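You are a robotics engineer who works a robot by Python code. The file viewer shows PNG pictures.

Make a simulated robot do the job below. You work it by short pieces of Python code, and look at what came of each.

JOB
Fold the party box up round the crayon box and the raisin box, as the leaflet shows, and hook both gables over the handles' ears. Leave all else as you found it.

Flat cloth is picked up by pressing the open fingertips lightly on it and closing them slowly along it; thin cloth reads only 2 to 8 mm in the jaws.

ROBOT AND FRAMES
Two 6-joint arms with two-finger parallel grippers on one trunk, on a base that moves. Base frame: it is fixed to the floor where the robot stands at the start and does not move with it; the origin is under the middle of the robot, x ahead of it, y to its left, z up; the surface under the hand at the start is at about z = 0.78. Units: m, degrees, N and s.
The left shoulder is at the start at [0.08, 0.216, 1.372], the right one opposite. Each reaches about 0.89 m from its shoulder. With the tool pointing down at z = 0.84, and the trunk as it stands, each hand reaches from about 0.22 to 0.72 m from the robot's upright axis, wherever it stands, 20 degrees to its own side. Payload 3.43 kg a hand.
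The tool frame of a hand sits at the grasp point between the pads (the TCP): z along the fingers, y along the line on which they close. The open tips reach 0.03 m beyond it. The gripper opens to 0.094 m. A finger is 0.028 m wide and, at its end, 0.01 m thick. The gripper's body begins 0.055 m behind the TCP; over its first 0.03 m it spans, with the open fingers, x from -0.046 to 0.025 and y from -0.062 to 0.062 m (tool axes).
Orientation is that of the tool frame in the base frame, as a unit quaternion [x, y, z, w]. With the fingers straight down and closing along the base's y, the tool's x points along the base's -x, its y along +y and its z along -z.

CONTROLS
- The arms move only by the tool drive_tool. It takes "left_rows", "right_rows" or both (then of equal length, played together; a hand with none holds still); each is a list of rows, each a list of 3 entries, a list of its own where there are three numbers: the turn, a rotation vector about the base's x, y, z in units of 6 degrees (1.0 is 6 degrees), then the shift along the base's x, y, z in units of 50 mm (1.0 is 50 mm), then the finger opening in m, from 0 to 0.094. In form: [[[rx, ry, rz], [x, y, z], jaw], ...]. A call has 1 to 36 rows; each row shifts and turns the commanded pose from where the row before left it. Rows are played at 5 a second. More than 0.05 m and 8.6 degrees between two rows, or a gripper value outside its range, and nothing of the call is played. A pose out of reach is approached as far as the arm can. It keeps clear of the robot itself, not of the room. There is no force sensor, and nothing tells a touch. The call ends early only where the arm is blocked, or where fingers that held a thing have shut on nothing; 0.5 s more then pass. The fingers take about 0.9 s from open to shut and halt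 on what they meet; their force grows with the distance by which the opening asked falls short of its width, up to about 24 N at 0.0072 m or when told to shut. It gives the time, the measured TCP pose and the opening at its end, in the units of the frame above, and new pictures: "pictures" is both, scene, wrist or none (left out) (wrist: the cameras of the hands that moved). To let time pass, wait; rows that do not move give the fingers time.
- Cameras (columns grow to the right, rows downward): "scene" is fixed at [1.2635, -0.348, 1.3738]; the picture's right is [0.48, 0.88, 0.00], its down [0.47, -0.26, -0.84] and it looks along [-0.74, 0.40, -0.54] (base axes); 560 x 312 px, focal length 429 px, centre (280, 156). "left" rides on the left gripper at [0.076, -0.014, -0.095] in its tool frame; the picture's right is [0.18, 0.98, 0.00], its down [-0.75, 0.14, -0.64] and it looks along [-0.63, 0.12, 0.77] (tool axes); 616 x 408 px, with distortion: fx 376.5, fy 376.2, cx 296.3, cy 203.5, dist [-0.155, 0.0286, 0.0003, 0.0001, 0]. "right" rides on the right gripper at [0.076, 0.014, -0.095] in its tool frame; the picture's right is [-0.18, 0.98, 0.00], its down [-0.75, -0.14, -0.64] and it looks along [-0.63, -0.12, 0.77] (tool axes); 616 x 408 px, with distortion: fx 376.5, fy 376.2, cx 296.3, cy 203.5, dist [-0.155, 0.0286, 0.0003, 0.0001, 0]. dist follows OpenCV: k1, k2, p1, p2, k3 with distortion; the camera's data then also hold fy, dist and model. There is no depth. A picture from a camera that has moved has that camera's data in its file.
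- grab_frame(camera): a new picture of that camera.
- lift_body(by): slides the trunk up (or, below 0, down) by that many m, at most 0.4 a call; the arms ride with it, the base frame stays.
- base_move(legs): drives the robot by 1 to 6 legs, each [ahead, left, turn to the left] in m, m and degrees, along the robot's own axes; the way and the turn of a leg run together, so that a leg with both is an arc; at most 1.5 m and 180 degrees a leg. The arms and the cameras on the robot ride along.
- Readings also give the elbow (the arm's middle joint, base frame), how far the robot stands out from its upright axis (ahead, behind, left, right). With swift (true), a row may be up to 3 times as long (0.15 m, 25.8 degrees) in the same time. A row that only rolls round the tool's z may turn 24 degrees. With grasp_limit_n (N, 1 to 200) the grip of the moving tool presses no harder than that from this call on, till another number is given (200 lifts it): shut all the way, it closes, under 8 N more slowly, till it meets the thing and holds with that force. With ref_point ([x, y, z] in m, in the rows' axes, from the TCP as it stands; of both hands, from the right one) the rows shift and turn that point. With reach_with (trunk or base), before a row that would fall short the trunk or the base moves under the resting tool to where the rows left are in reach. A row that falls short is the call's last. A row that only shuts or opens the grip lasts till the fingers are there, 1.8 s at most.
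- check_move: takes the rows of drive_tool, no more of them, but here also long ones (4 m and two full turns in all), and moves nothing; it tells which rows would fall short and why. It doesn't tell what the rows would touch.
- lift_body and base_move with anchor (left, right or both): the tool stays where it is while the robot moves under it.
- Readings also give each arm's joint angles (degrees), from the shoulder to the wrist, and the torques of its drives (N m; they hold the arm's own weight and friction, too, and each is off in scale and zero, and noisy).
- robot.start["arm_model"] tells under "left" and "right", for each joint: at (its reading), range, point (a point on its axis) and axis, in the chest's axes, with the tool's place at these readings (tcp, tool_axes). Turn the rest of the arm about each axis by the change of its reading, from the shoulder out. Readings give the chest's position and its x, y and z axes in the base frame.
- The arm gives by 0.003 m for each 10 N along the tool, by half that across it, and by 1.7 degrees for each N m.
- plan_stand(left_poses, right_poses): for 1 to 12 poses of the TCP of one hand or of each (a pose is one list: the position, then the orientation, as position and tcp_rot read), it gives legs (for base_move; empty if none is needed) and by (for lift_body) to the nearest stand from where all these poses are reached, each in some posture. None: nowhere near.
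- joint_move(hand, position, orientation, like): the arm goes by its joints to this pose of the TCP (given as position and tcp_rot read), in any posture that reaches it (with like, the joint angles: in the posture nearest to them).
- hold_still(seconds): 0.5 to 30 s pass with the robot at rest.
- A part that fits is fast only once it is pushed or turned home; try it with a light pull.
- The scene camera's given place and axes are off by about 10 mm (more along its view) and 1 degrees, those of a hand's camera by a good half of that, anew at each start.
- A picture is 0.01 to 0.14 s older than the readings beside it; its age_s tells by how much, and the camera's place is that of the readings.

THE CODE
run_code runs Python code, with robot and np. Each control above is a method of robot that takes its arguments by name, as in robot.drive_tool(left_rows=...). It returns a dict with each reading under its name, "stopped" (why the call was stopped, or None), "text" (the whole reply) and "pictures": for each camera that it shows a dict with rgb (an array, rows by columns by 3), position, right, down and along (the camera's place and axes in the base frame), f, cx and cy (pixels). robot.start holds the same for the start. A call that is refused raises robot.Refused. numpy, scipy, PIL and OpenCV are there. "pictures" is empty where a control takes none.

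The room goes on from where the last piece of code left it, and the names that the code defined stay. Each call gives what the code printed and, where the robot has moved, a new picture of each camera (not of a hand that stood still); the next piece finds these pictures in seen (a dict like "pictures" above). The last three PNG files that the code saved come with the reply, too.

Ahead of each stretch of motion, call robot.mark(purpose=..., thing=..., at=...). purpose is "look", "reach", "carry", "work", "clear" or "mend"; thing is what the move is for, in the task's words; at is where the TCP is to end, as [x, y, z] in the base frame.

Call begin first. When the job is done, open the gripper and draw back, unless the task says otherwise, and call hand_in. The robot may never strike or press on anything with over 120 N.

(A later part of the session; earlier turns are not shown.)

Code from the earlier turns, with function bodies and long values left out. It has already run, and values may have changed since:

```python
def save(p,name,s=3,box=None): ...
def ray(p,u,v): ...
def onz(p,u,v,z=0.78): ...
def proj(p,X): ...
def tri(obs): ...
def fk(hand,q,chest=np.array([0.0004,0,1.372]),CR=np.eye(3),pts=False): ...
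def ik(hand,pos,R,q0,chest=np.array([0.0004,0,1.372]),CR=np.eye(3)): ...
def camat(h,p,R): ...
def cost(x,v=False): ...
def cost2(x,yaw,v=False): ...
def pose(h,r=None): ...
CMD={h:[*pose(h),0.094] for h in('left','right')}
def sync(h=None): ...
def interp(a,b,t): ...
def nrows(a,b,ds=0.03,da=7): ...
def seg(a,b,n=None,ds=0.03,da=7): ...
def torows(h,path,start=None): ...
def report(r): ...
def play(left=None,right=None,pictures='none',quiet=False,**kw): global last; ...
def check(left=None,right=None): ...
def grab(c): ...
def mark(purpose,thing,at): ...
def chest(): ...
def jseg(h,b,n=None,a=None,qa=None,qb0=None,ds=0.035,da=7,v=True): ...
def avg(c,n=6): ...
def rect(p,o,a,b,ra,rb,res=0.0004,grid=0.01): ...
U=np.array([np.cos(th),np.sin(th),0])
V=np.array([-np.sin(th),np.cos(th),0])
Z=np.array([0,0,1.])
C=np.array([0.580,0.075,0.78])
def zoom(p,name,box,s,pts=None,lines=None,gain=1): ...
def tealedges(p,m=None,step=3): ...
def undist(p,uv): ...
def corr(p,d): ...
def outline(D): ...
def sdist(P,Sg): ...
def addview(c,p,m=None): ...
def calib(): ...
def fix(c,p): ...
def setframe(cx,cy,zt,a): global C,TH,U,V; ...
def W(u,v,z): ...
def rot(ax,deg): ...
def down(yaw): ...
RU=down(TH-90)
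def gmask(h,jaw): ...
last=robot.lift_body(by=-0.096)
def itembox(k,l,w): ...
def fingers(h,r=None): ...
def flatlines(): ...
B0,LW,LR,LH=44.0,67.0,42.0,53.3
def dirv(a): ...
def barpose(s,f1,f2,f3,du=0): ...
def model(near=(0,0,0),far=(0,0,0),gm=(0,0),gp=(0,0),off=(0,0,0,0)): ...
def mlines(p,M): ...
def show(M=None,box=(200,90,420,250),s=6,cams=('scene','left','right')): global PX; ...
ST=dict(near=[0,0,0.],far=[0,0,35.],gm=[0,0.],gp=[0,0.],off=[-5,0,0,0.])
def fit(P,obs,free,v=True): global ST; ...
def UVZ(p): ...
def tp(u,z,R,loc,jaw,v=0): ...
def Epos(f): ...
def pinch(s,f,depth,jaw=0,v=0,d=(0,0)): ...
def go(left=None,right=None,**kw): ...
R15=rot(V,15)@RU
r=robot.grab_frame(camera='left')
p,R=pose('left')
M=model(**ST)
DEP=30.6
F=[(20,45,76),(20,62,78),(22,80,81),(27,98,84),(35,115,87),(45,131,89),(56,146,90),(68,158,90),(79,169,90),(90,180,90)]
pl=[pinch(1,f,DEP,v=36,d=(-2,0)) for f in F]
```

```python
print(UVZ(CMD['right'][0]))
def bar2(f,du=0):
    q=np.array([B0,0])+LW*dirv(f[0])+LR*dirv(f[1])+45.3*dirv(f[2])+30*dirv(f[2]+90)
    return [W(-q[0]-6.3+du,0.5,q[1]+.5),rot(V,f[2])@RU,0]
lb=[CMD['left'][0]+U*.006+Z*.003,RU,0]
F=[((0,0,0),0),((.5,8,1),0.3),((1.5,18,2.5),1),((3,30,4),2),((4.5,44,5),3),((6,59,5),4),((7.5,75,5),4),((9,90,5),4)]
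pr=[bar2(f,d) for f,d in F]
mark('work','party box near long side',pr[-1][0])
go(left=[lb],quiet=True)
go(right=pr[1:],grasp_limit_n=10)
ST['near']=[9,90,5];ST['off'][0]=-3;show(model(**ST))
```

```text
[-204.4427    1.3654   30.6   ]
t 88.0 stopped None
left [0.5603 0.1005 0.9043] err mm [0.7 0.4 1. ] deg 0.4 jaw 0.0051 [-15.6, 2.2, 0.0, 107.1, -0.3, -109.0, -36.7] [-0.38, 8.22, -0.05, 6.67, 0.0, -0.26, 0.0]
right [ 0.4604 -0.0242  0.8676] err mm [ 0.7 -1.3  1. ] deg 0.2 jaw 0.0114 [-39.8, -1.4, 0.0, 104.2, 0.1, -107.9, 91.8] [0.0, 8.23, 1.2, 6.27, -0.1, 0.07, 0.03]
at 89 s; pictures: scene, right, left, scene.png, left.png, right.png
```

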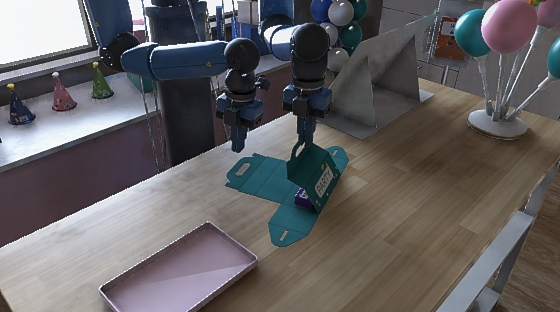

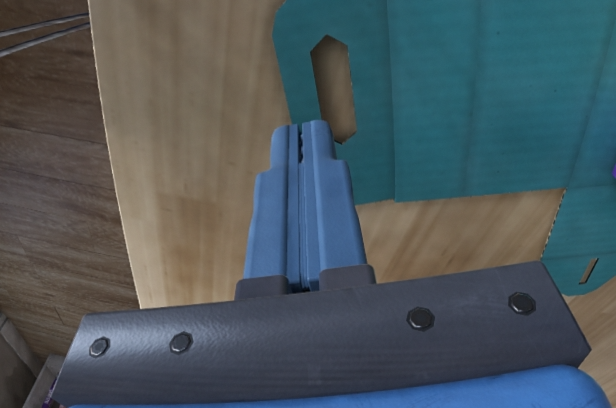

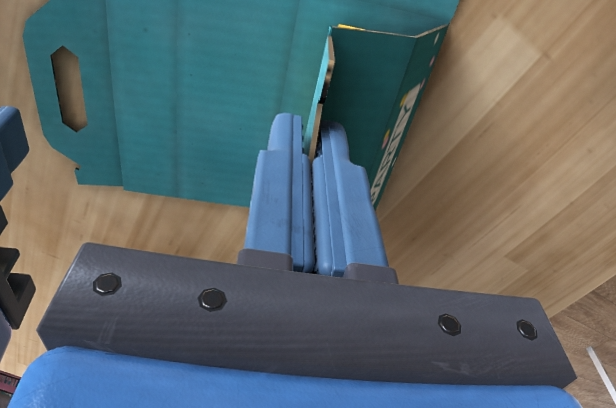

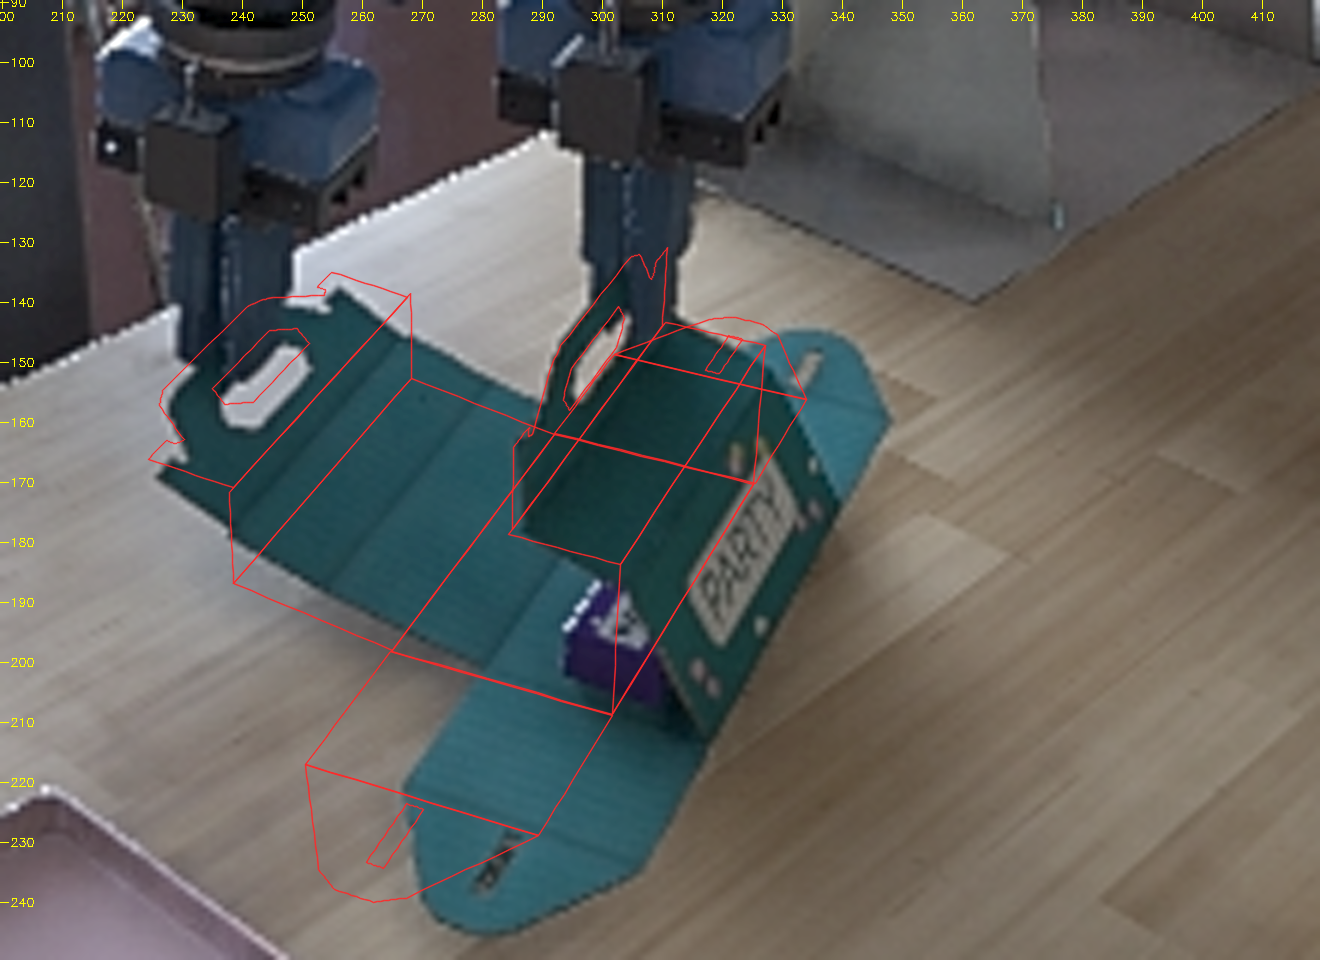

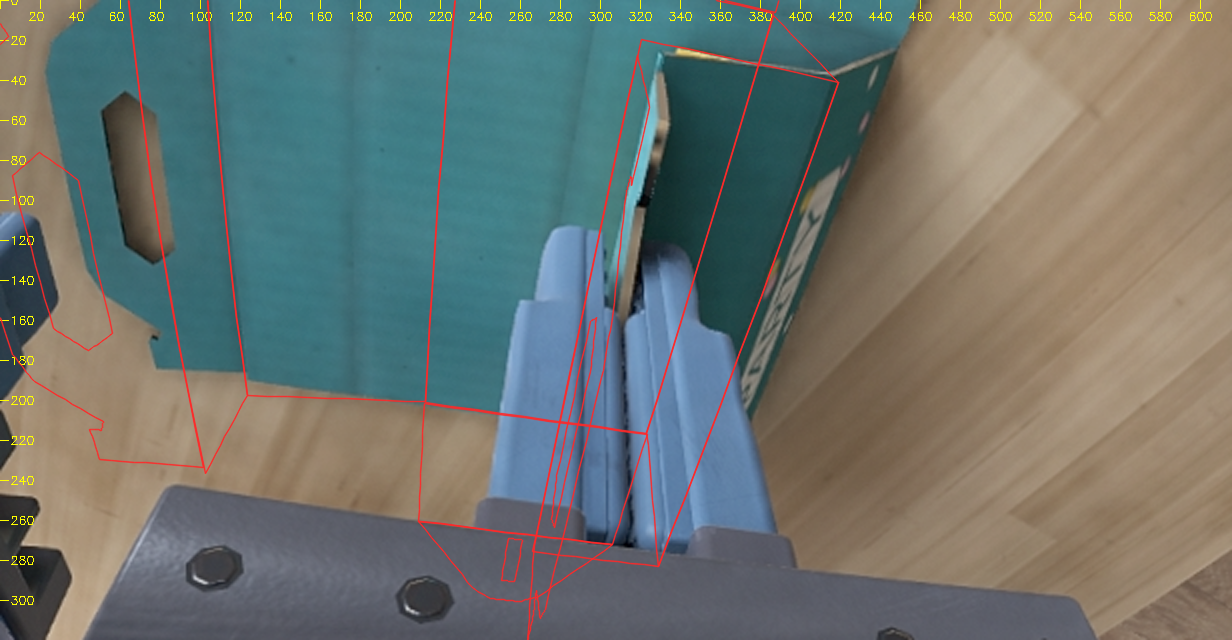

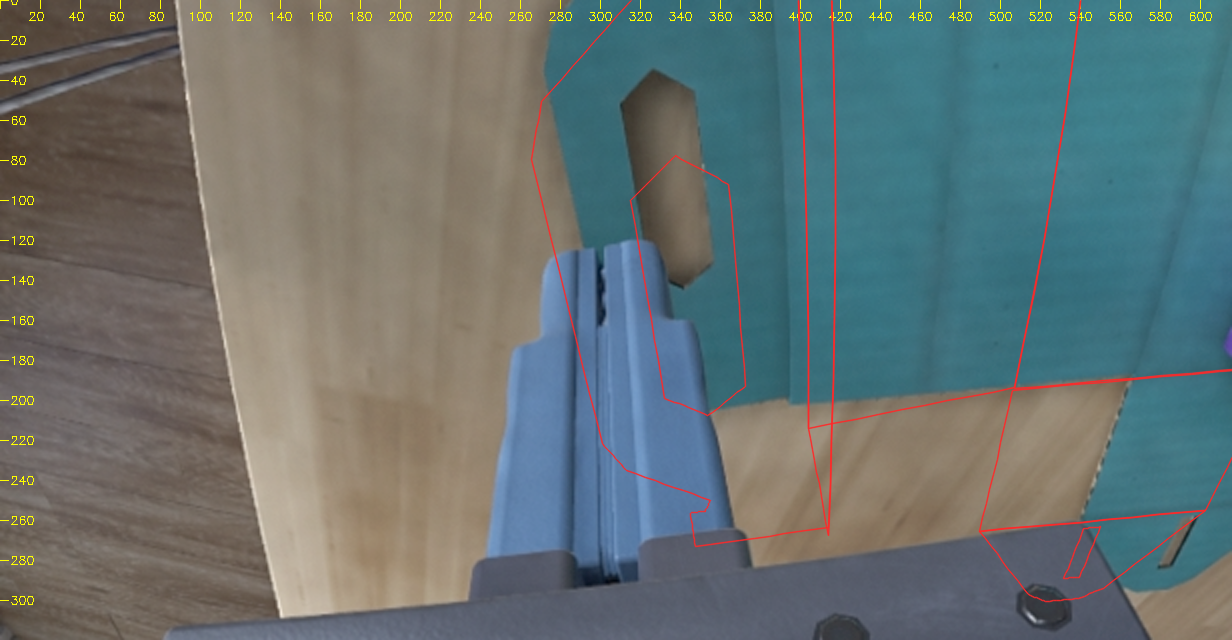

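```python
ST['near']=[0,0,0];ST['off'][0]=31;ST['far']=[120,165,90]
show(model(**ST))
```

```text
at 89 s; pictures: scene.png, left.png, right.png
```

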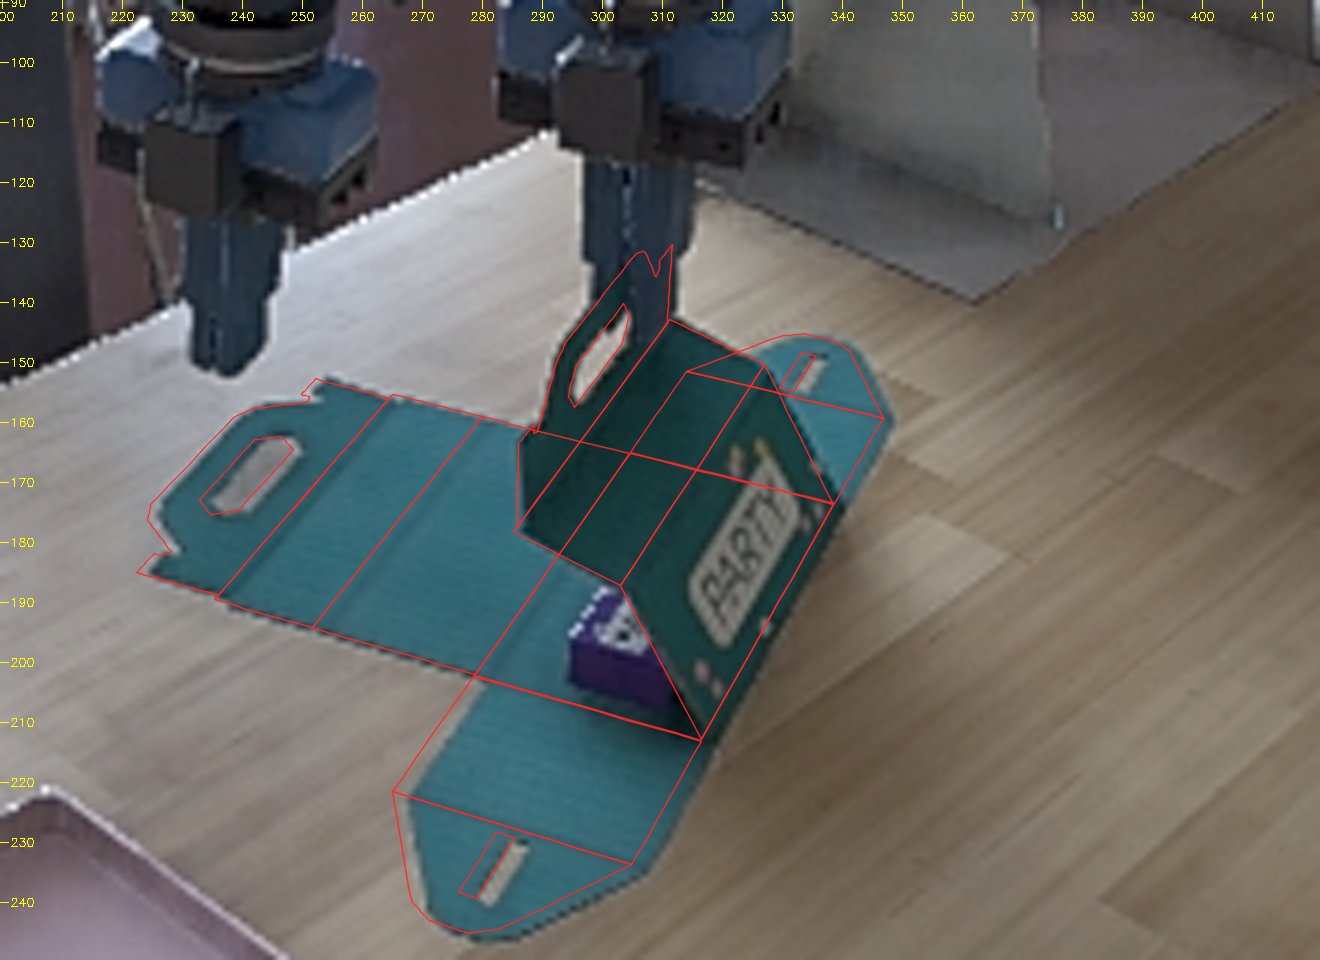

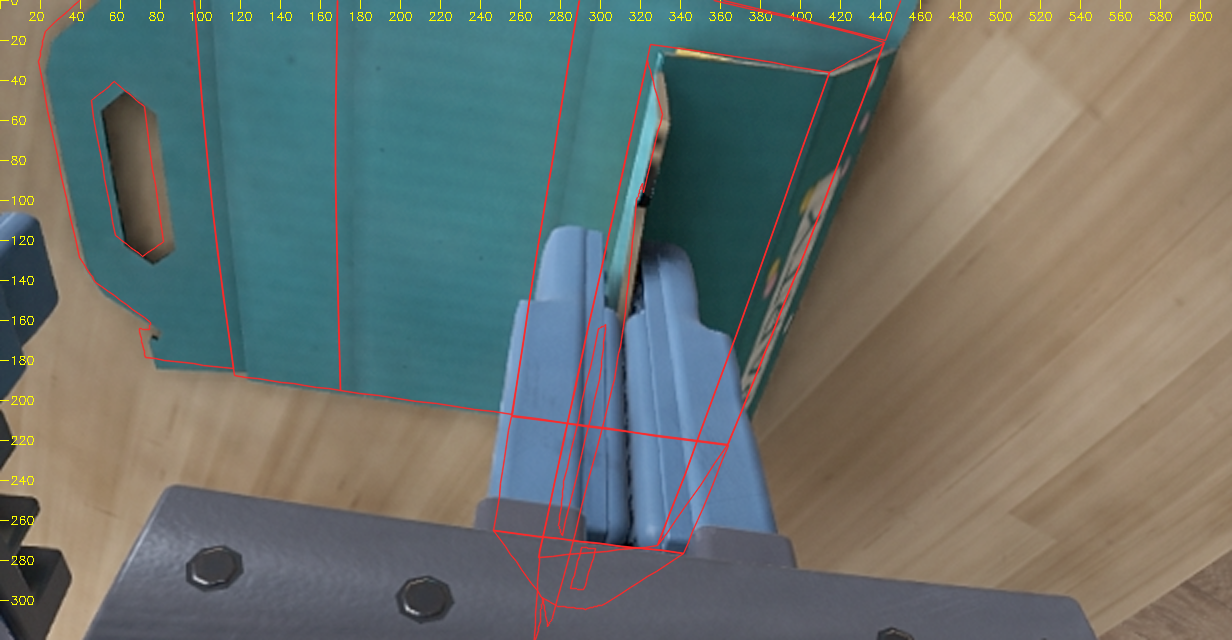

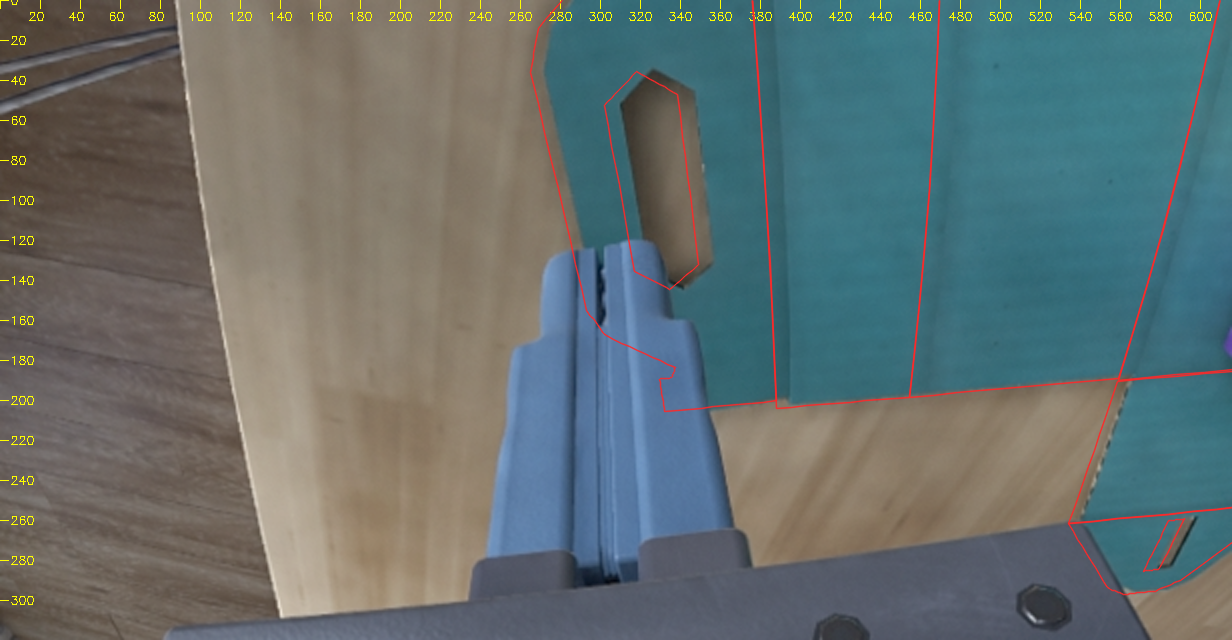

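```python
mark('clear','party box far handle',W(35,135,60))
a=[W(12,36,128),RU,.06];b=[W(35,45,140),RU,.06];c=[W(38,112,135),RU,.06];d=[W(35,135,100),RU,.05];e=[W(35,135,60),RU,.05]
pl=[[CMD['left'][0],RU,.06],a]+seg(a,b,2)+seg(b,c,3)+seg(c,d,2)+seg(d,e,2)
rr=[W(-163.3,0,46),RU,.024];pr=seg([*CMD['right'][:2],.024],rr,len(pl))
go(left=pl,right=pr)
ST['off'][0]=35;ST['far']=[88,135,75];show(model(**ST))
```

```text
t 91.3 stopped None
left [0.526  0.2003 0.8395] err mm [-0.8  0.3 -0.3] deg 0.3 jaw 0.0497 [0.5, -6.2, 0.0, 104.3, -0.1, -98.2, -52.7] [-0.68, 5.7, -0.08, 7.99, -0.15, -0.1, 0.08]
right [ 0.4522 -0.0287  0.8243] err mm [-1.3 -0.3 -1.5] deg 0.2 jaw 0.0241 [-40.2, -6.1, 0.0, 101.7, -0.2, -95.7, 92.0] [-0.11, 6.83, 1.2, 5.89, -0.05, 0.0, 0.0]
at 91 s; pictures: scene, right, left, scene.png, left.png, right.png
```

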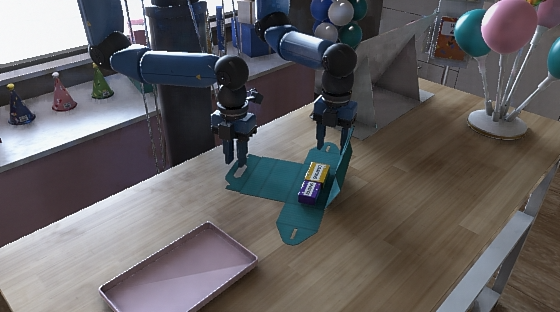

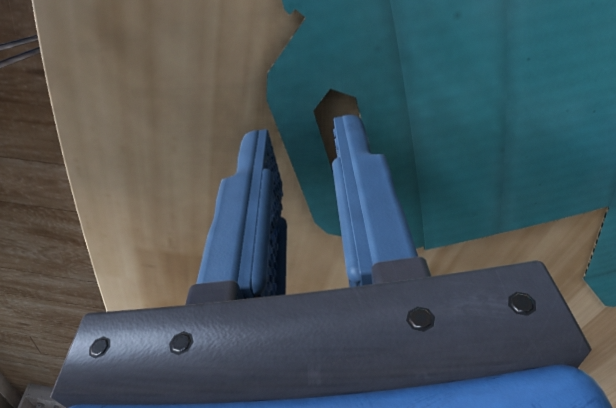

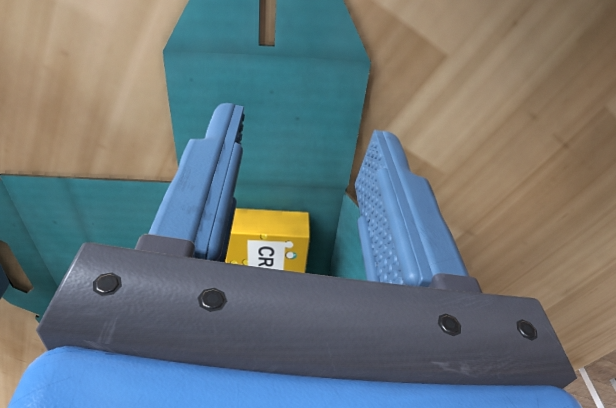

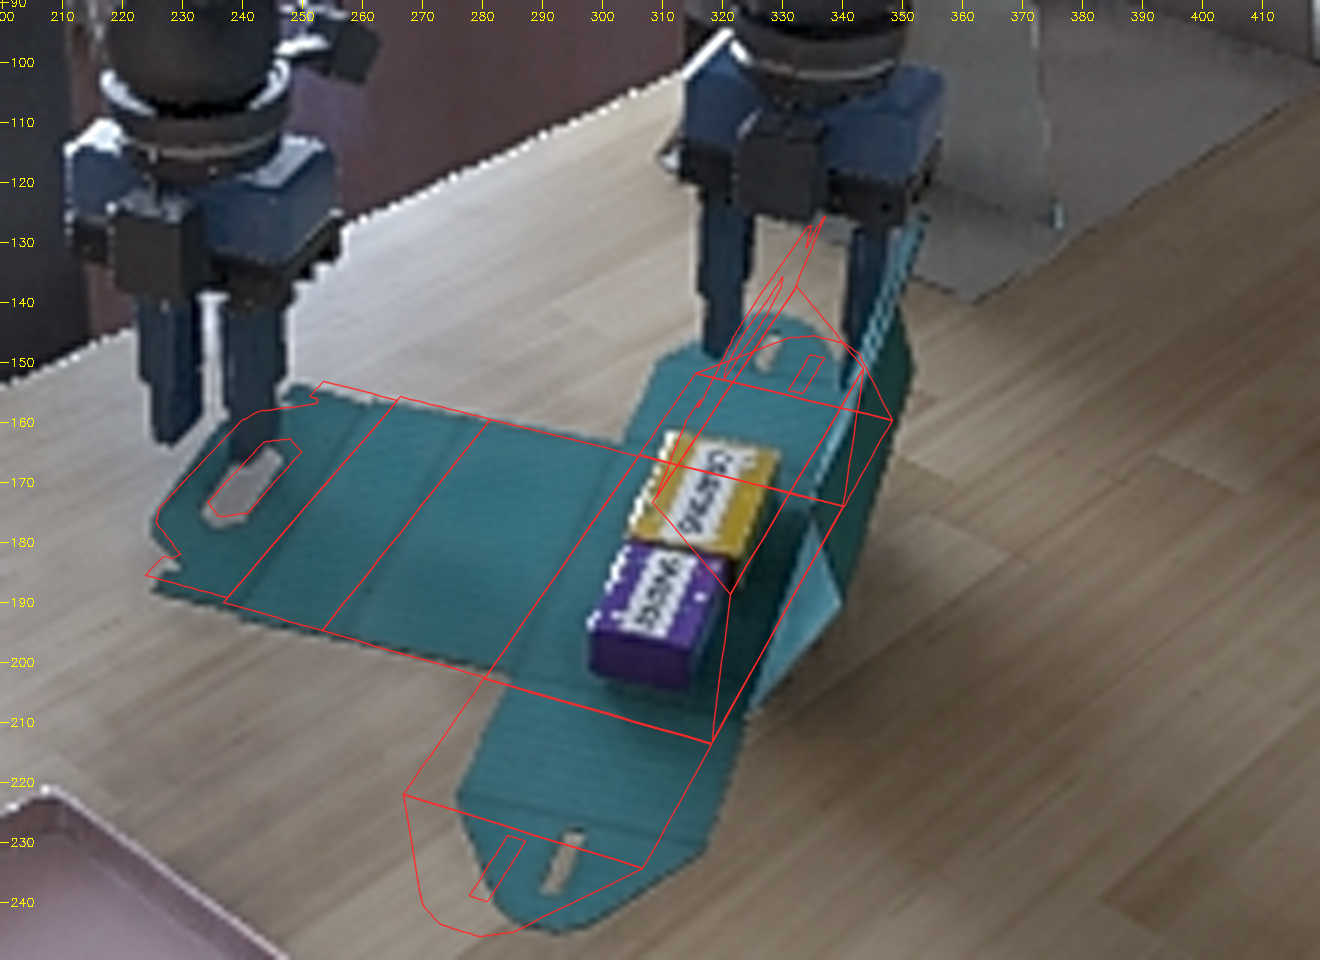

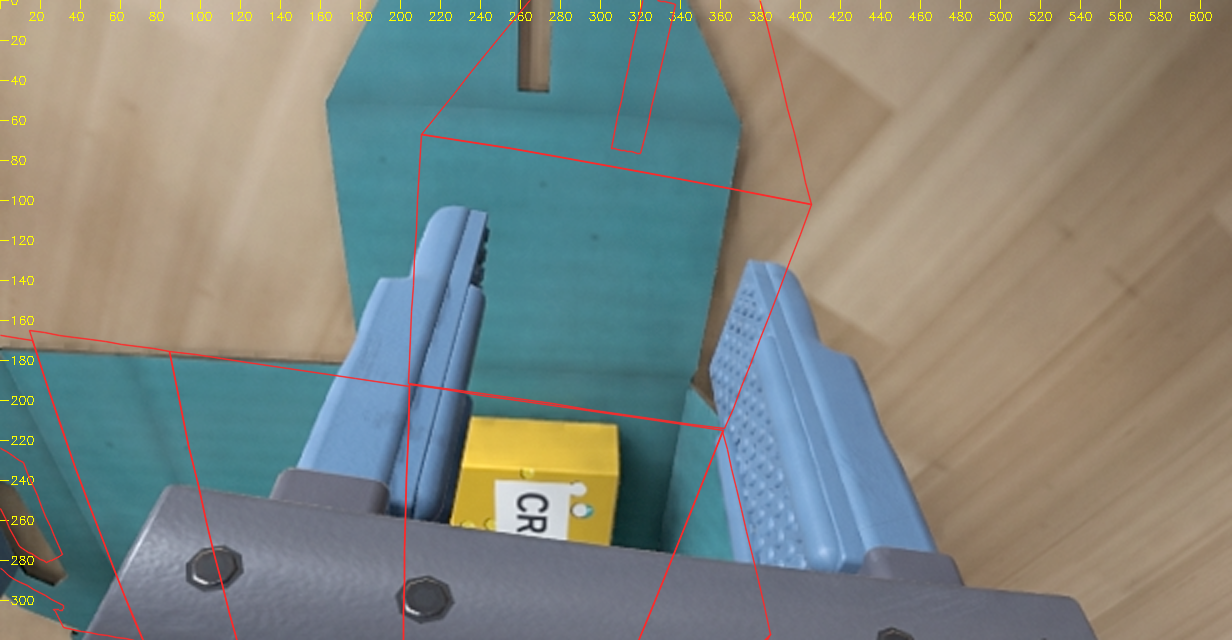

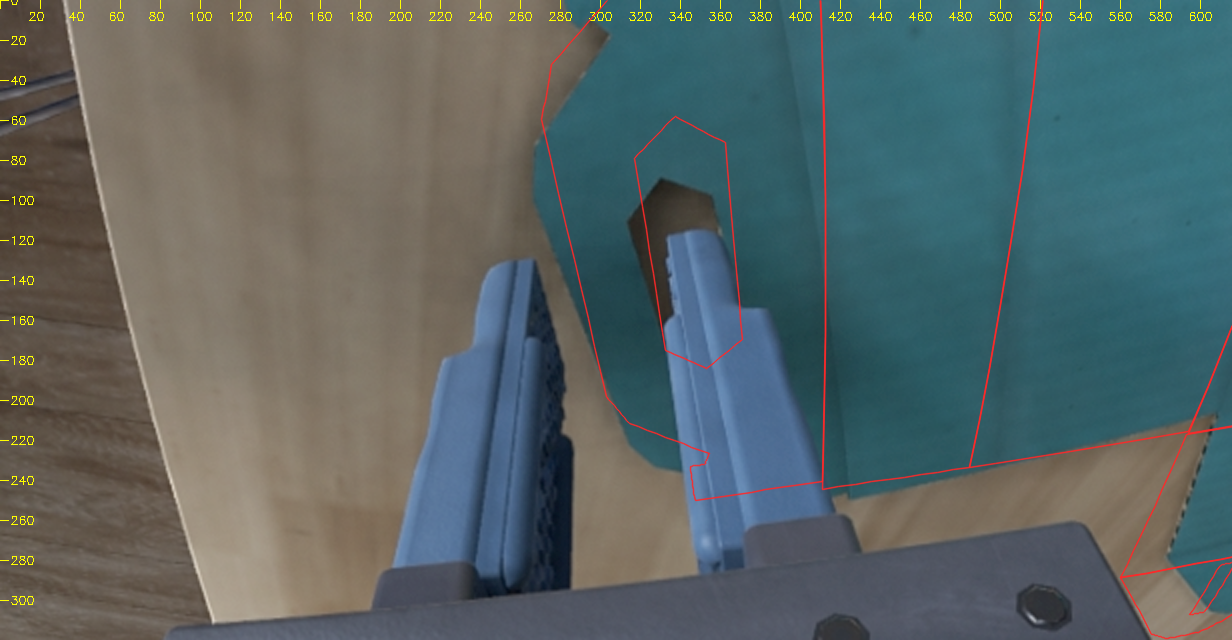

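```python
ST['far']=[60,100,75];ST['off']=[35,8,0,7]
fit(PX,[('scene','base',1,(323.8,208.8)),('scene','base',2,(284.2,202.9)),('scene','base',3,(303.7,164)),('scene','fw',2,(339.7,190)),('scene','fr',2,(334.6,175)),('scene','fw',1,(352,151.6)),('scene','fh',1,(353,125.5)),('scene','me',2,(275.7,222.4)),('scene','me',1,(317.4,231)),
('left','pe',2,(162.8,50.8)),('left','pe',1,(370.8,60.8)),('left','base',0,(345.8,189.8)),
('right','no',1,(330.3,88.8)),('right','no',0,(356.3,98.3)),('right','no',2,(312.8,110.8)),('right','nr',2,(423.8,249.3)),('right','base',2,(607.8,206.3))],['far','off'])
def rebase():
    global RU
    c=W(*ST['off'][:3])*1000;setframe(*c,TH+ST['off'][3]);ST['off']=[0,0,0,0.];RU=down(TH-90);print(C,TH)
rebase()
for uv in((330.3,88.8),(356.3,98.3),(312.8,110.8)): print(UVZ(onz(PX['right'],*uv,C[2]+.0017)))
for h in CMD: print(h,UVZ(CMD[h][0]),UVZ(pose(h)[0]))
```

```text
{'near': [0, 0, 0], 'far': [61.9, 114.3, 69.4], 'gm': [0.0, 0.0], 'gp': [0.0, 0.0], 'off': [32.7, 10.7, 0.0, 7.4]}
[0.9 1.  1.6 1.3 1.2 0.4 0.6 0.4 0.3 0.6 0.6 1.3 1.  1.4 0.6 2.6 1.4]
[0.6015 0.1006 0.7798] 45.395935522229905
[-180.8748   31.2429    1.7   ]
[-171.9043   24.1456    1.7   ]
[-190.2003   24.0795    1.7   ]
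left [ 18.4086 122.975   60.    ] [ 18.0124 123.7739  59.7   ]
right [-195.7212   14.8254   46.    ] [-196.8528   15.5131   44.5   ]
at 91 s; pictures: none, as the robot has not moved
```

```python
al=[W(0,135,42),RU,.05];bl=[W(0,135,27.5),RU,.05]
ar=[W(-197.2,0,41),RU,.024];br=[W(-196.6,0,29),RU,.024]
mark('reach','party box near handle',br[0])
go(left=seg(CMD['left'],al,3)+seg(al,bl,3),right=seg(CMD['right'],ar,6))
pR=fix('right',grab('right'));zoom(pR,'a.png',(200,30,440,230),4,lines=mlines(pR,model(**ST))+[proj(pR,f*[1,1,0]+Z*(C[2]+.0015)) for f in fingers('right')],gain=1.3)
print(UVZ(pose('right')[0]))
```

```text
t 92.9 stopped None
left [0.5058 0.1947 0.8121] err mm [ 0.4 -0.7  4.8] deg 0.2 jaw 0.0497 [-0.5, -9.2, 0.0, 102.3, -0.1, -93.1, -44.1] [-0.85, 3.2, -0.38, 4.59, -0.11, 0.46, 0.12]
right [ 0.462  -0.0412  0.8213] err mm [-1.  -1.4  0.5] deg 0.3 jaw 0.0241 [-37.5, -5.8, 0.0, 100.6, -0.1, -94.8, 81.8] [-0.55, 7.16, 1.26, 6.17, -0.1, -0.11, 0.09]
[-198.8709   -0.2418   41.5   ]
at 93 s; pictures: scene, right, left, a.png
```

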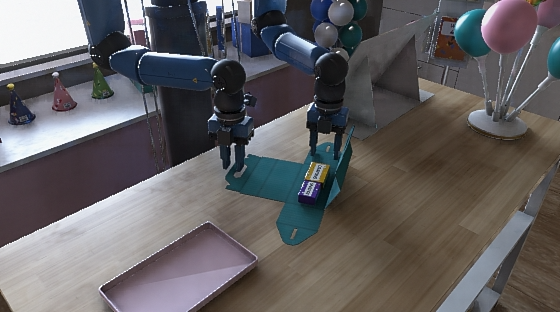

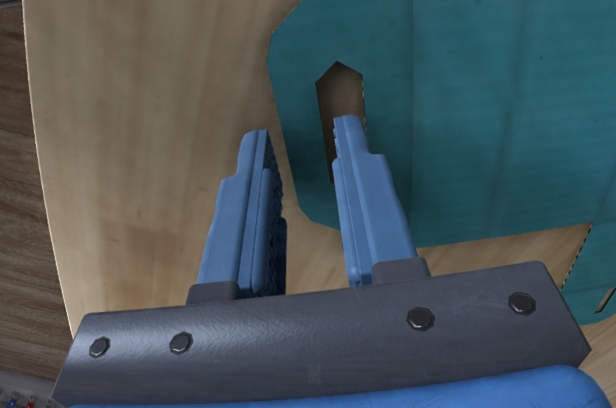

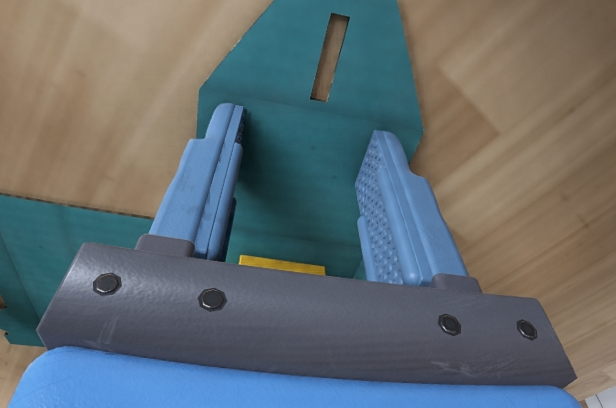

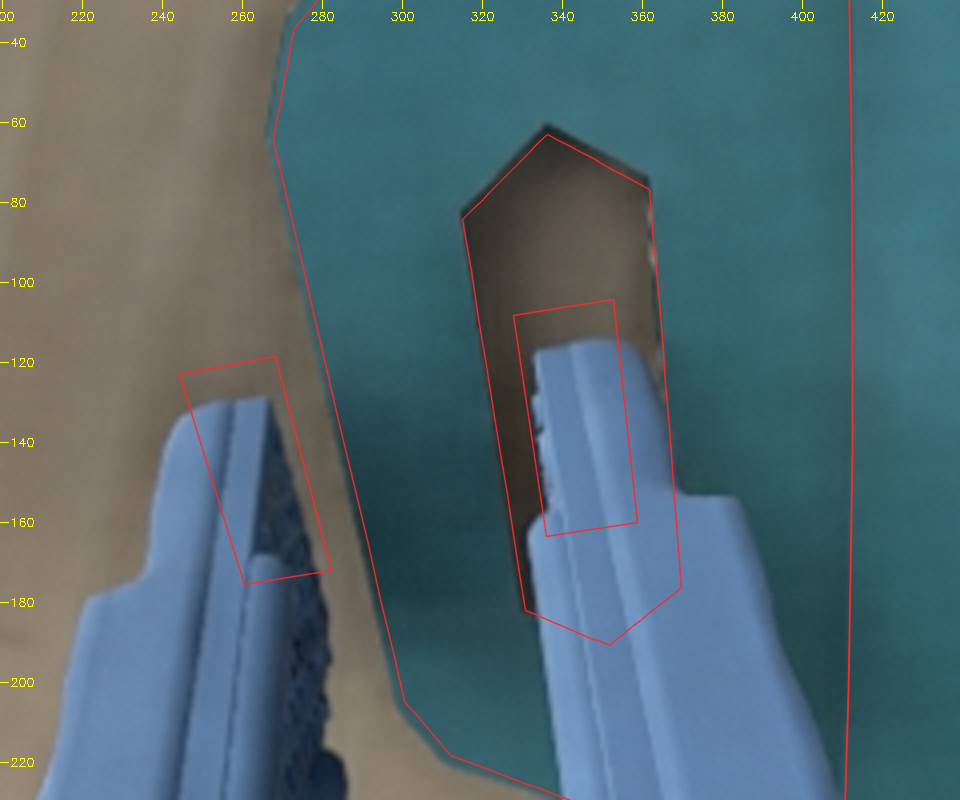

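```python
br=[W(-196.9,0,27.8),RU,.024]
go(right=seg(CMD['right'],br,3))
mark('work','party box near long side',W(-131,0,123))
go(right=[[br[0],RU,0]],grasp_limit_n=20)
def bar3(f,du=0):
    q=np.array([B0,0])+LW*dirv(f[0])+LR*dirv(f[1])+45.3*dirv(f[2])+30*dirv(f[2]+90)
    return [W(-q[0]+1.4+du,0,q[1]),rot(V,f[2])@RU,0]
assert 0.013<last['right_opening']<0.017
F=[((2,3,3),0.2),((5,10,6),.5),((8,22,8),1),((10,36,8),1.2),((13,52,7),1),((17,70,6),.8),((23,87,4),.5),((32,91,3),.3),((41,91,1),.3),((50,90,0),.3)]
go(right=[bar3(f,d) for f,d in F])
ST['near']=[50,90,0];show(model(**ST))
```

```text
t 93.7 stopped None
left [0.5058 0.1947 0.8121] err mm [ 0.4 -0.7  4.8] deg 0.3 jaw 0.0497 [-0.5, -9.2, 0.0, 102.2, -0.1, -93.1, -44.1] [-0.33, 3.58, -0.35, 3.61, 0.15, 0.33, -0.05]
right [ 0.4633 -0.0409  0.8094] err mm [ 0.1 -1.3  1.8] deg 0.3 jaw 0.0241 [-37.3, -5.6, 0.0, 98.5, -0.1, -92.9, 81.7] [-0.7, 5.53, 1.36, 4.07, 0.27, 0.25, 0.02]
t 94.7 stopped None
left [0.5059 0.1948 0.8121] err mm [ 0.5 -0.6  4.8] deg 0.2 jaw 0.0498 [-0.5, -9.2, 0.0, 102.3, -0.1, -93.1, -44.1] [-0.83, 3.52, -0.04, 4.18, 0.24, 0.26, 0.05]
right [ 0.4628 -0.0413  0.8094] err mm [-0.4 -1.7  1.8] deg 0.2 jaw 0.015 [-37.3, -5.7, 0.0, 98.6, 0.0, -92.9, 81.7] [-1.33, 6.71, 1.15, 4.25, 0.48, 0.88, 0.06]
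t: 97.0
left_position: [0.5071, 0.1943, 0.8117]
left_tcp_rot: [0.38, 0.925, 0.001, 0.0]
left_opening: 0.0498
left_joint angles: [-0.5, -9.2, 0.0, 102.4, -0.1, -93.3, -44.1]
left_joint torques: [-0.19, 4.9, 0.0, 6.63, -0.2, 0.05, 0.05]
left_elbow: [0.1882, 0.1976, 1.0393]
right_position: [0.4946, -0.0072, 0.8804]
right_tcp_rot: [0.371, 0.928, -0.034, -0.015]
right_opening: 0.0019
right_joint angles: [-38.7, 4.2, 0.0, 100.5, -0.5, -108.9, 82.3]
right_joint torques: [0.0, 9.34, 1.29, 5.82, -0.25, -0.17, 0.22]
right_elbow: [0.257, -0.1947, 1.0401]
right joints allow a turn about the tool's z of: [90.0, -250.0]
trunk travel left (down, up): [-0.732, 0.108]
robot x, y, heading: [0.1276, -0.0194, 0.0]
stands out: [0.432, 0.375, 0.325, 0.325]
chest position: [0.1297, -0.018, 1.3993]
chest axes: [[1.0, -0.0001, -0.0002], [0.0001, 1.0, -0.0001], [0.0002, 0.0001, 1.0]]
stopped in row 7 (right hand): the held thing left the tool; the commanded pose is now the measured one
t 97.0 stopped stopped in row 7 (right hand): the held thing left the tool; the commanded pose is now the measured one
left [0.5071 0.1943 0.8117] err mm [ 1.7 -1.1  4.4] deg 0.1 jaw 0.0498 [-0.5, -9.2, 0.0, 102.4, -0.1, -93.3, -44.1] [-0.19, 4.9, 0.0, 6.63, -0.2, 0.05, 0.05]
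right [ 0.4946 -0.0072  0.8804] err mm [-15.1 -14.7 -22.7] deg 4.4 jaw 0.0019 [-38.7, 4.2, 0.0, 100.5, -0.5, -108.9, 82.3] [0.0, 9.34, 1.29, 5.82, -0.25, -0.17, 0.22]
Traceback (most recent call last):
  File "code47", line 11, in <module>
    go(right=[bar3(f,d) for f,d in F])
    ~~^^^^^^^^^^^^^^^^^^^^^^^^^^^^^^^^
  File "code32", line 8, in go
    return play(left,right,**kw)
  File "code6", line 36, in play
    print(r['text']);report(r);sync();raise RuntimeError('stopped')
                                      ^^^^^^^^^^^^^^^^^^^^^^^^^^^^^
RuntimeError: stopped
at 97 s; pictures: scene, right
```

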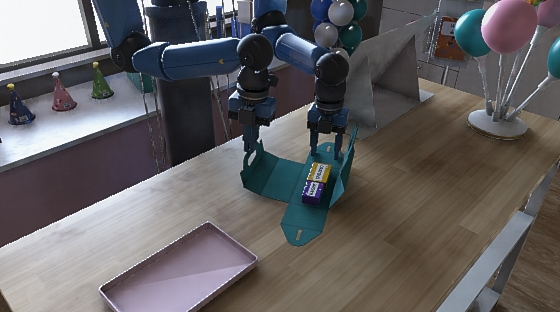

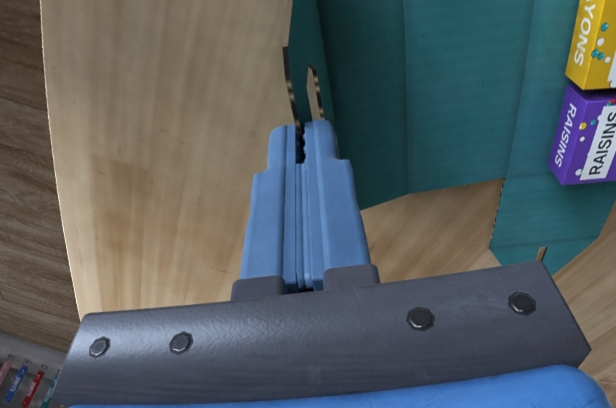

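```python
show(None,box=(225,110,375,255),s=8)
```

```text
at 97 s; pictures: scene.png, left.png, right.png
```

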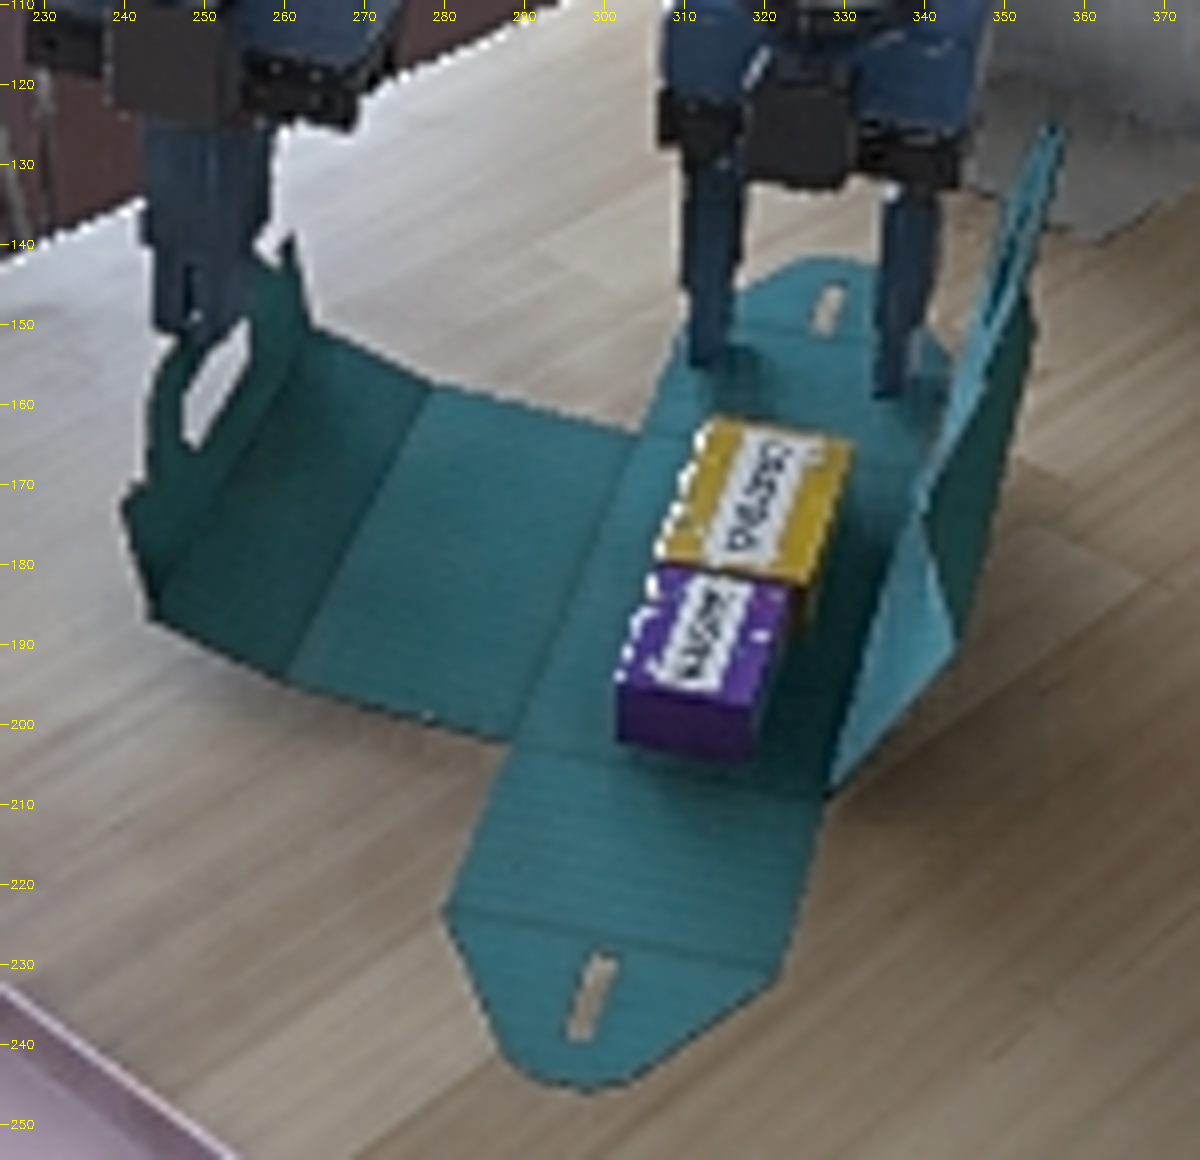

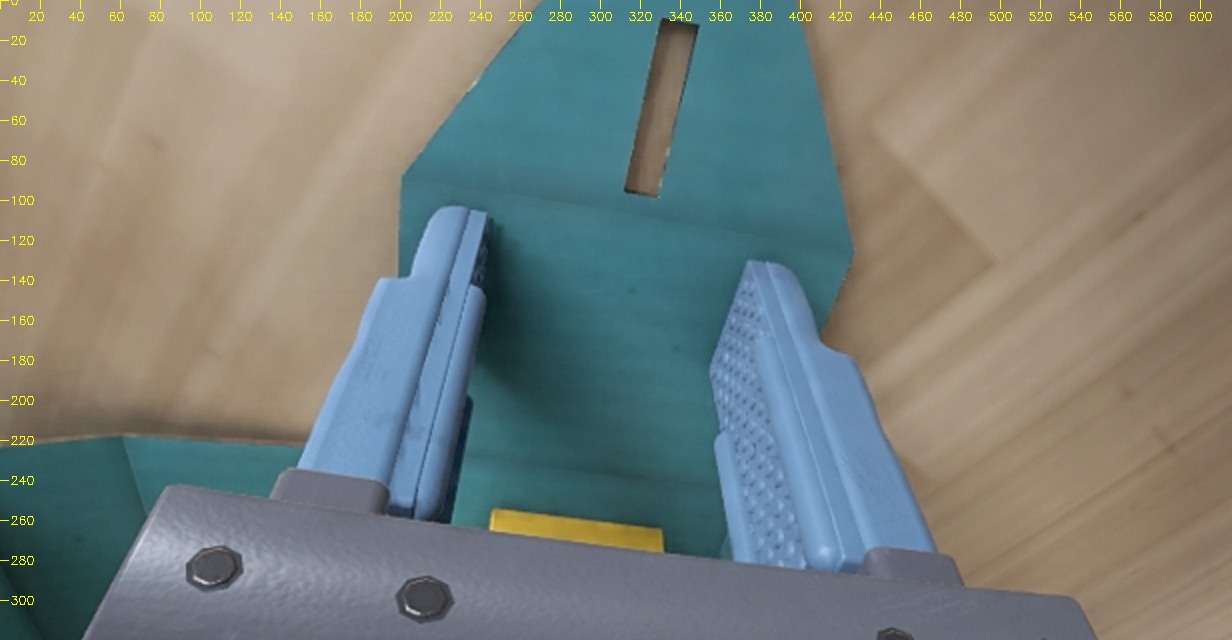

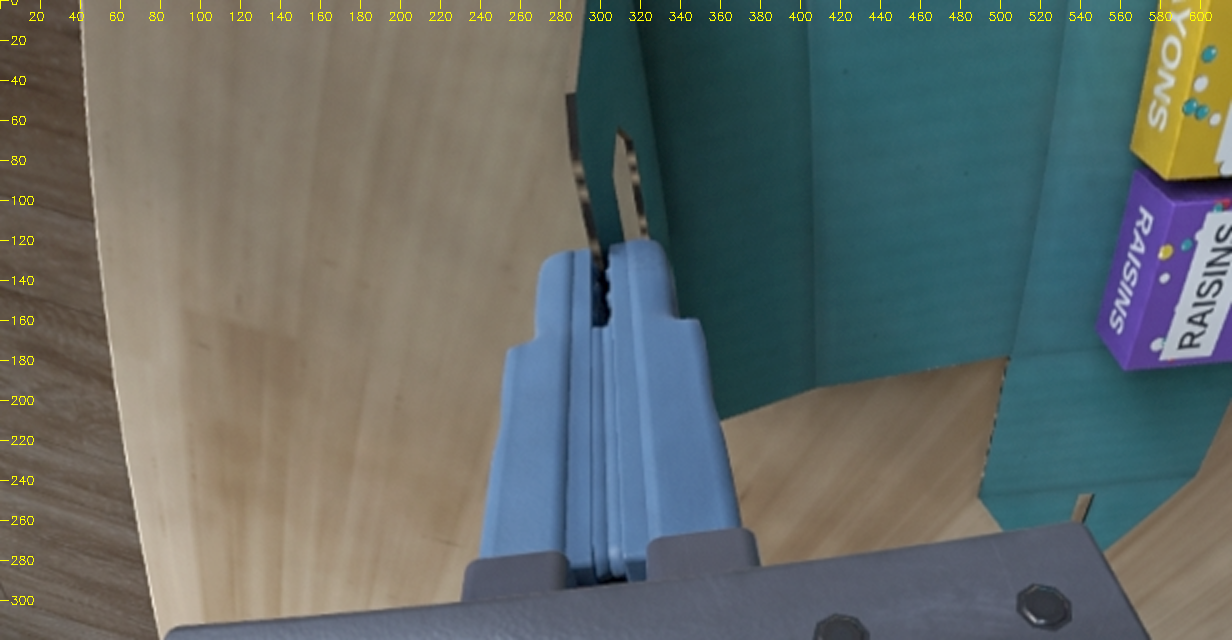

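```python
ST['near']=[6,25,72]
fit(PX,[('scene','base',1,(328.3,209.2)),('scene','base',2,(288.3,202.7)),('scene','base',3,(304.3,164)),('scene','nw',2,(260,194.8)),('scene','nr',2,(243,186.8)),('scene','nw',1,(278.6,157.4)),('scene','nr',1,(263.6,149.8)),('scene','nh',12,(239.8,172)),('scene','nh',1,(261,138)),('scene','me',2,(279.8,223)),('scene','me',1,(321.8,232.3)),
('right','nw',2,(407.3,193.8)),('right','base',2,(504.3,177.8)),('right','no',1,(310.3,64.8)),('left','pe',2,(200.8,88.3)),('left','pe',1,(426.8,125.8))],['near','off'])
rebase();tip=UVZ(CMD['right'][0]+CMD['right'][1][:,2]*.03);print(tip,Epos(ST['near']))
pl=[[CMD['left'][0]-Z*.004,CMD['left'][1],.05]]
R18=rot(V,-18)@RU
c0=CMD['right'];a=[c0[0]-Z*.004+U*.002,c0[1],.016];b=tp(tip[0]+3,tip[2]-6,R18,(0,0,-3),.016,v=tip[1])
pr=[a]+seg(a,b,5)
mark('reach','party box near handle',b[0])
go(left=pl,right=pr)
show(model(**ST),box=(225,110,375,255),s=8,cams=('scene','right'))
```

```text
{'near': [5.4, 22.3, 81.3], 'far': [61.9, 114.3, 69.4], 'gm': [0.0, 0.0], 'gp': [0.0, 0.0], 'off': [5.5, 0.8, 0.0, 1.3]}
[1.1 0.4 0.7 1.  0.8 0.7 0.5 0.5 0.4 0.5 0.9 0.9 1.  0.5 0.4 1.3]
[0.6048 0.105  0.7798] 46.700311196577665
[-159.4518    3.3311   70.6828] [157.5923  75.7003]
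t 98.7 stopped None
left [0.507  0.1942 0.8116] err mm [-0.1 -0.1  3.9] deg 0.3 jaw 0.0498 [-0.4, -9.0, 0.0, 102.1, -0.1, -93.1, -44.1] [-0.74, 2.75, -0.31, 4.68, -0.07, 0.33, 0.07]
right [ 0.4947 -0.006   0.8413] err mm [-1.  -0.1 -0.3] deg 0.4 jaw 0.016 [-36.7, -8.2, 0.0, 105.1, 3.2, -79.5, 80.2] [0.32, 7.41, 1.39, 6.53, -0.02, 0.75, -0.02]
at 99 s; pictures: scene, right, scene.png, right.png
```

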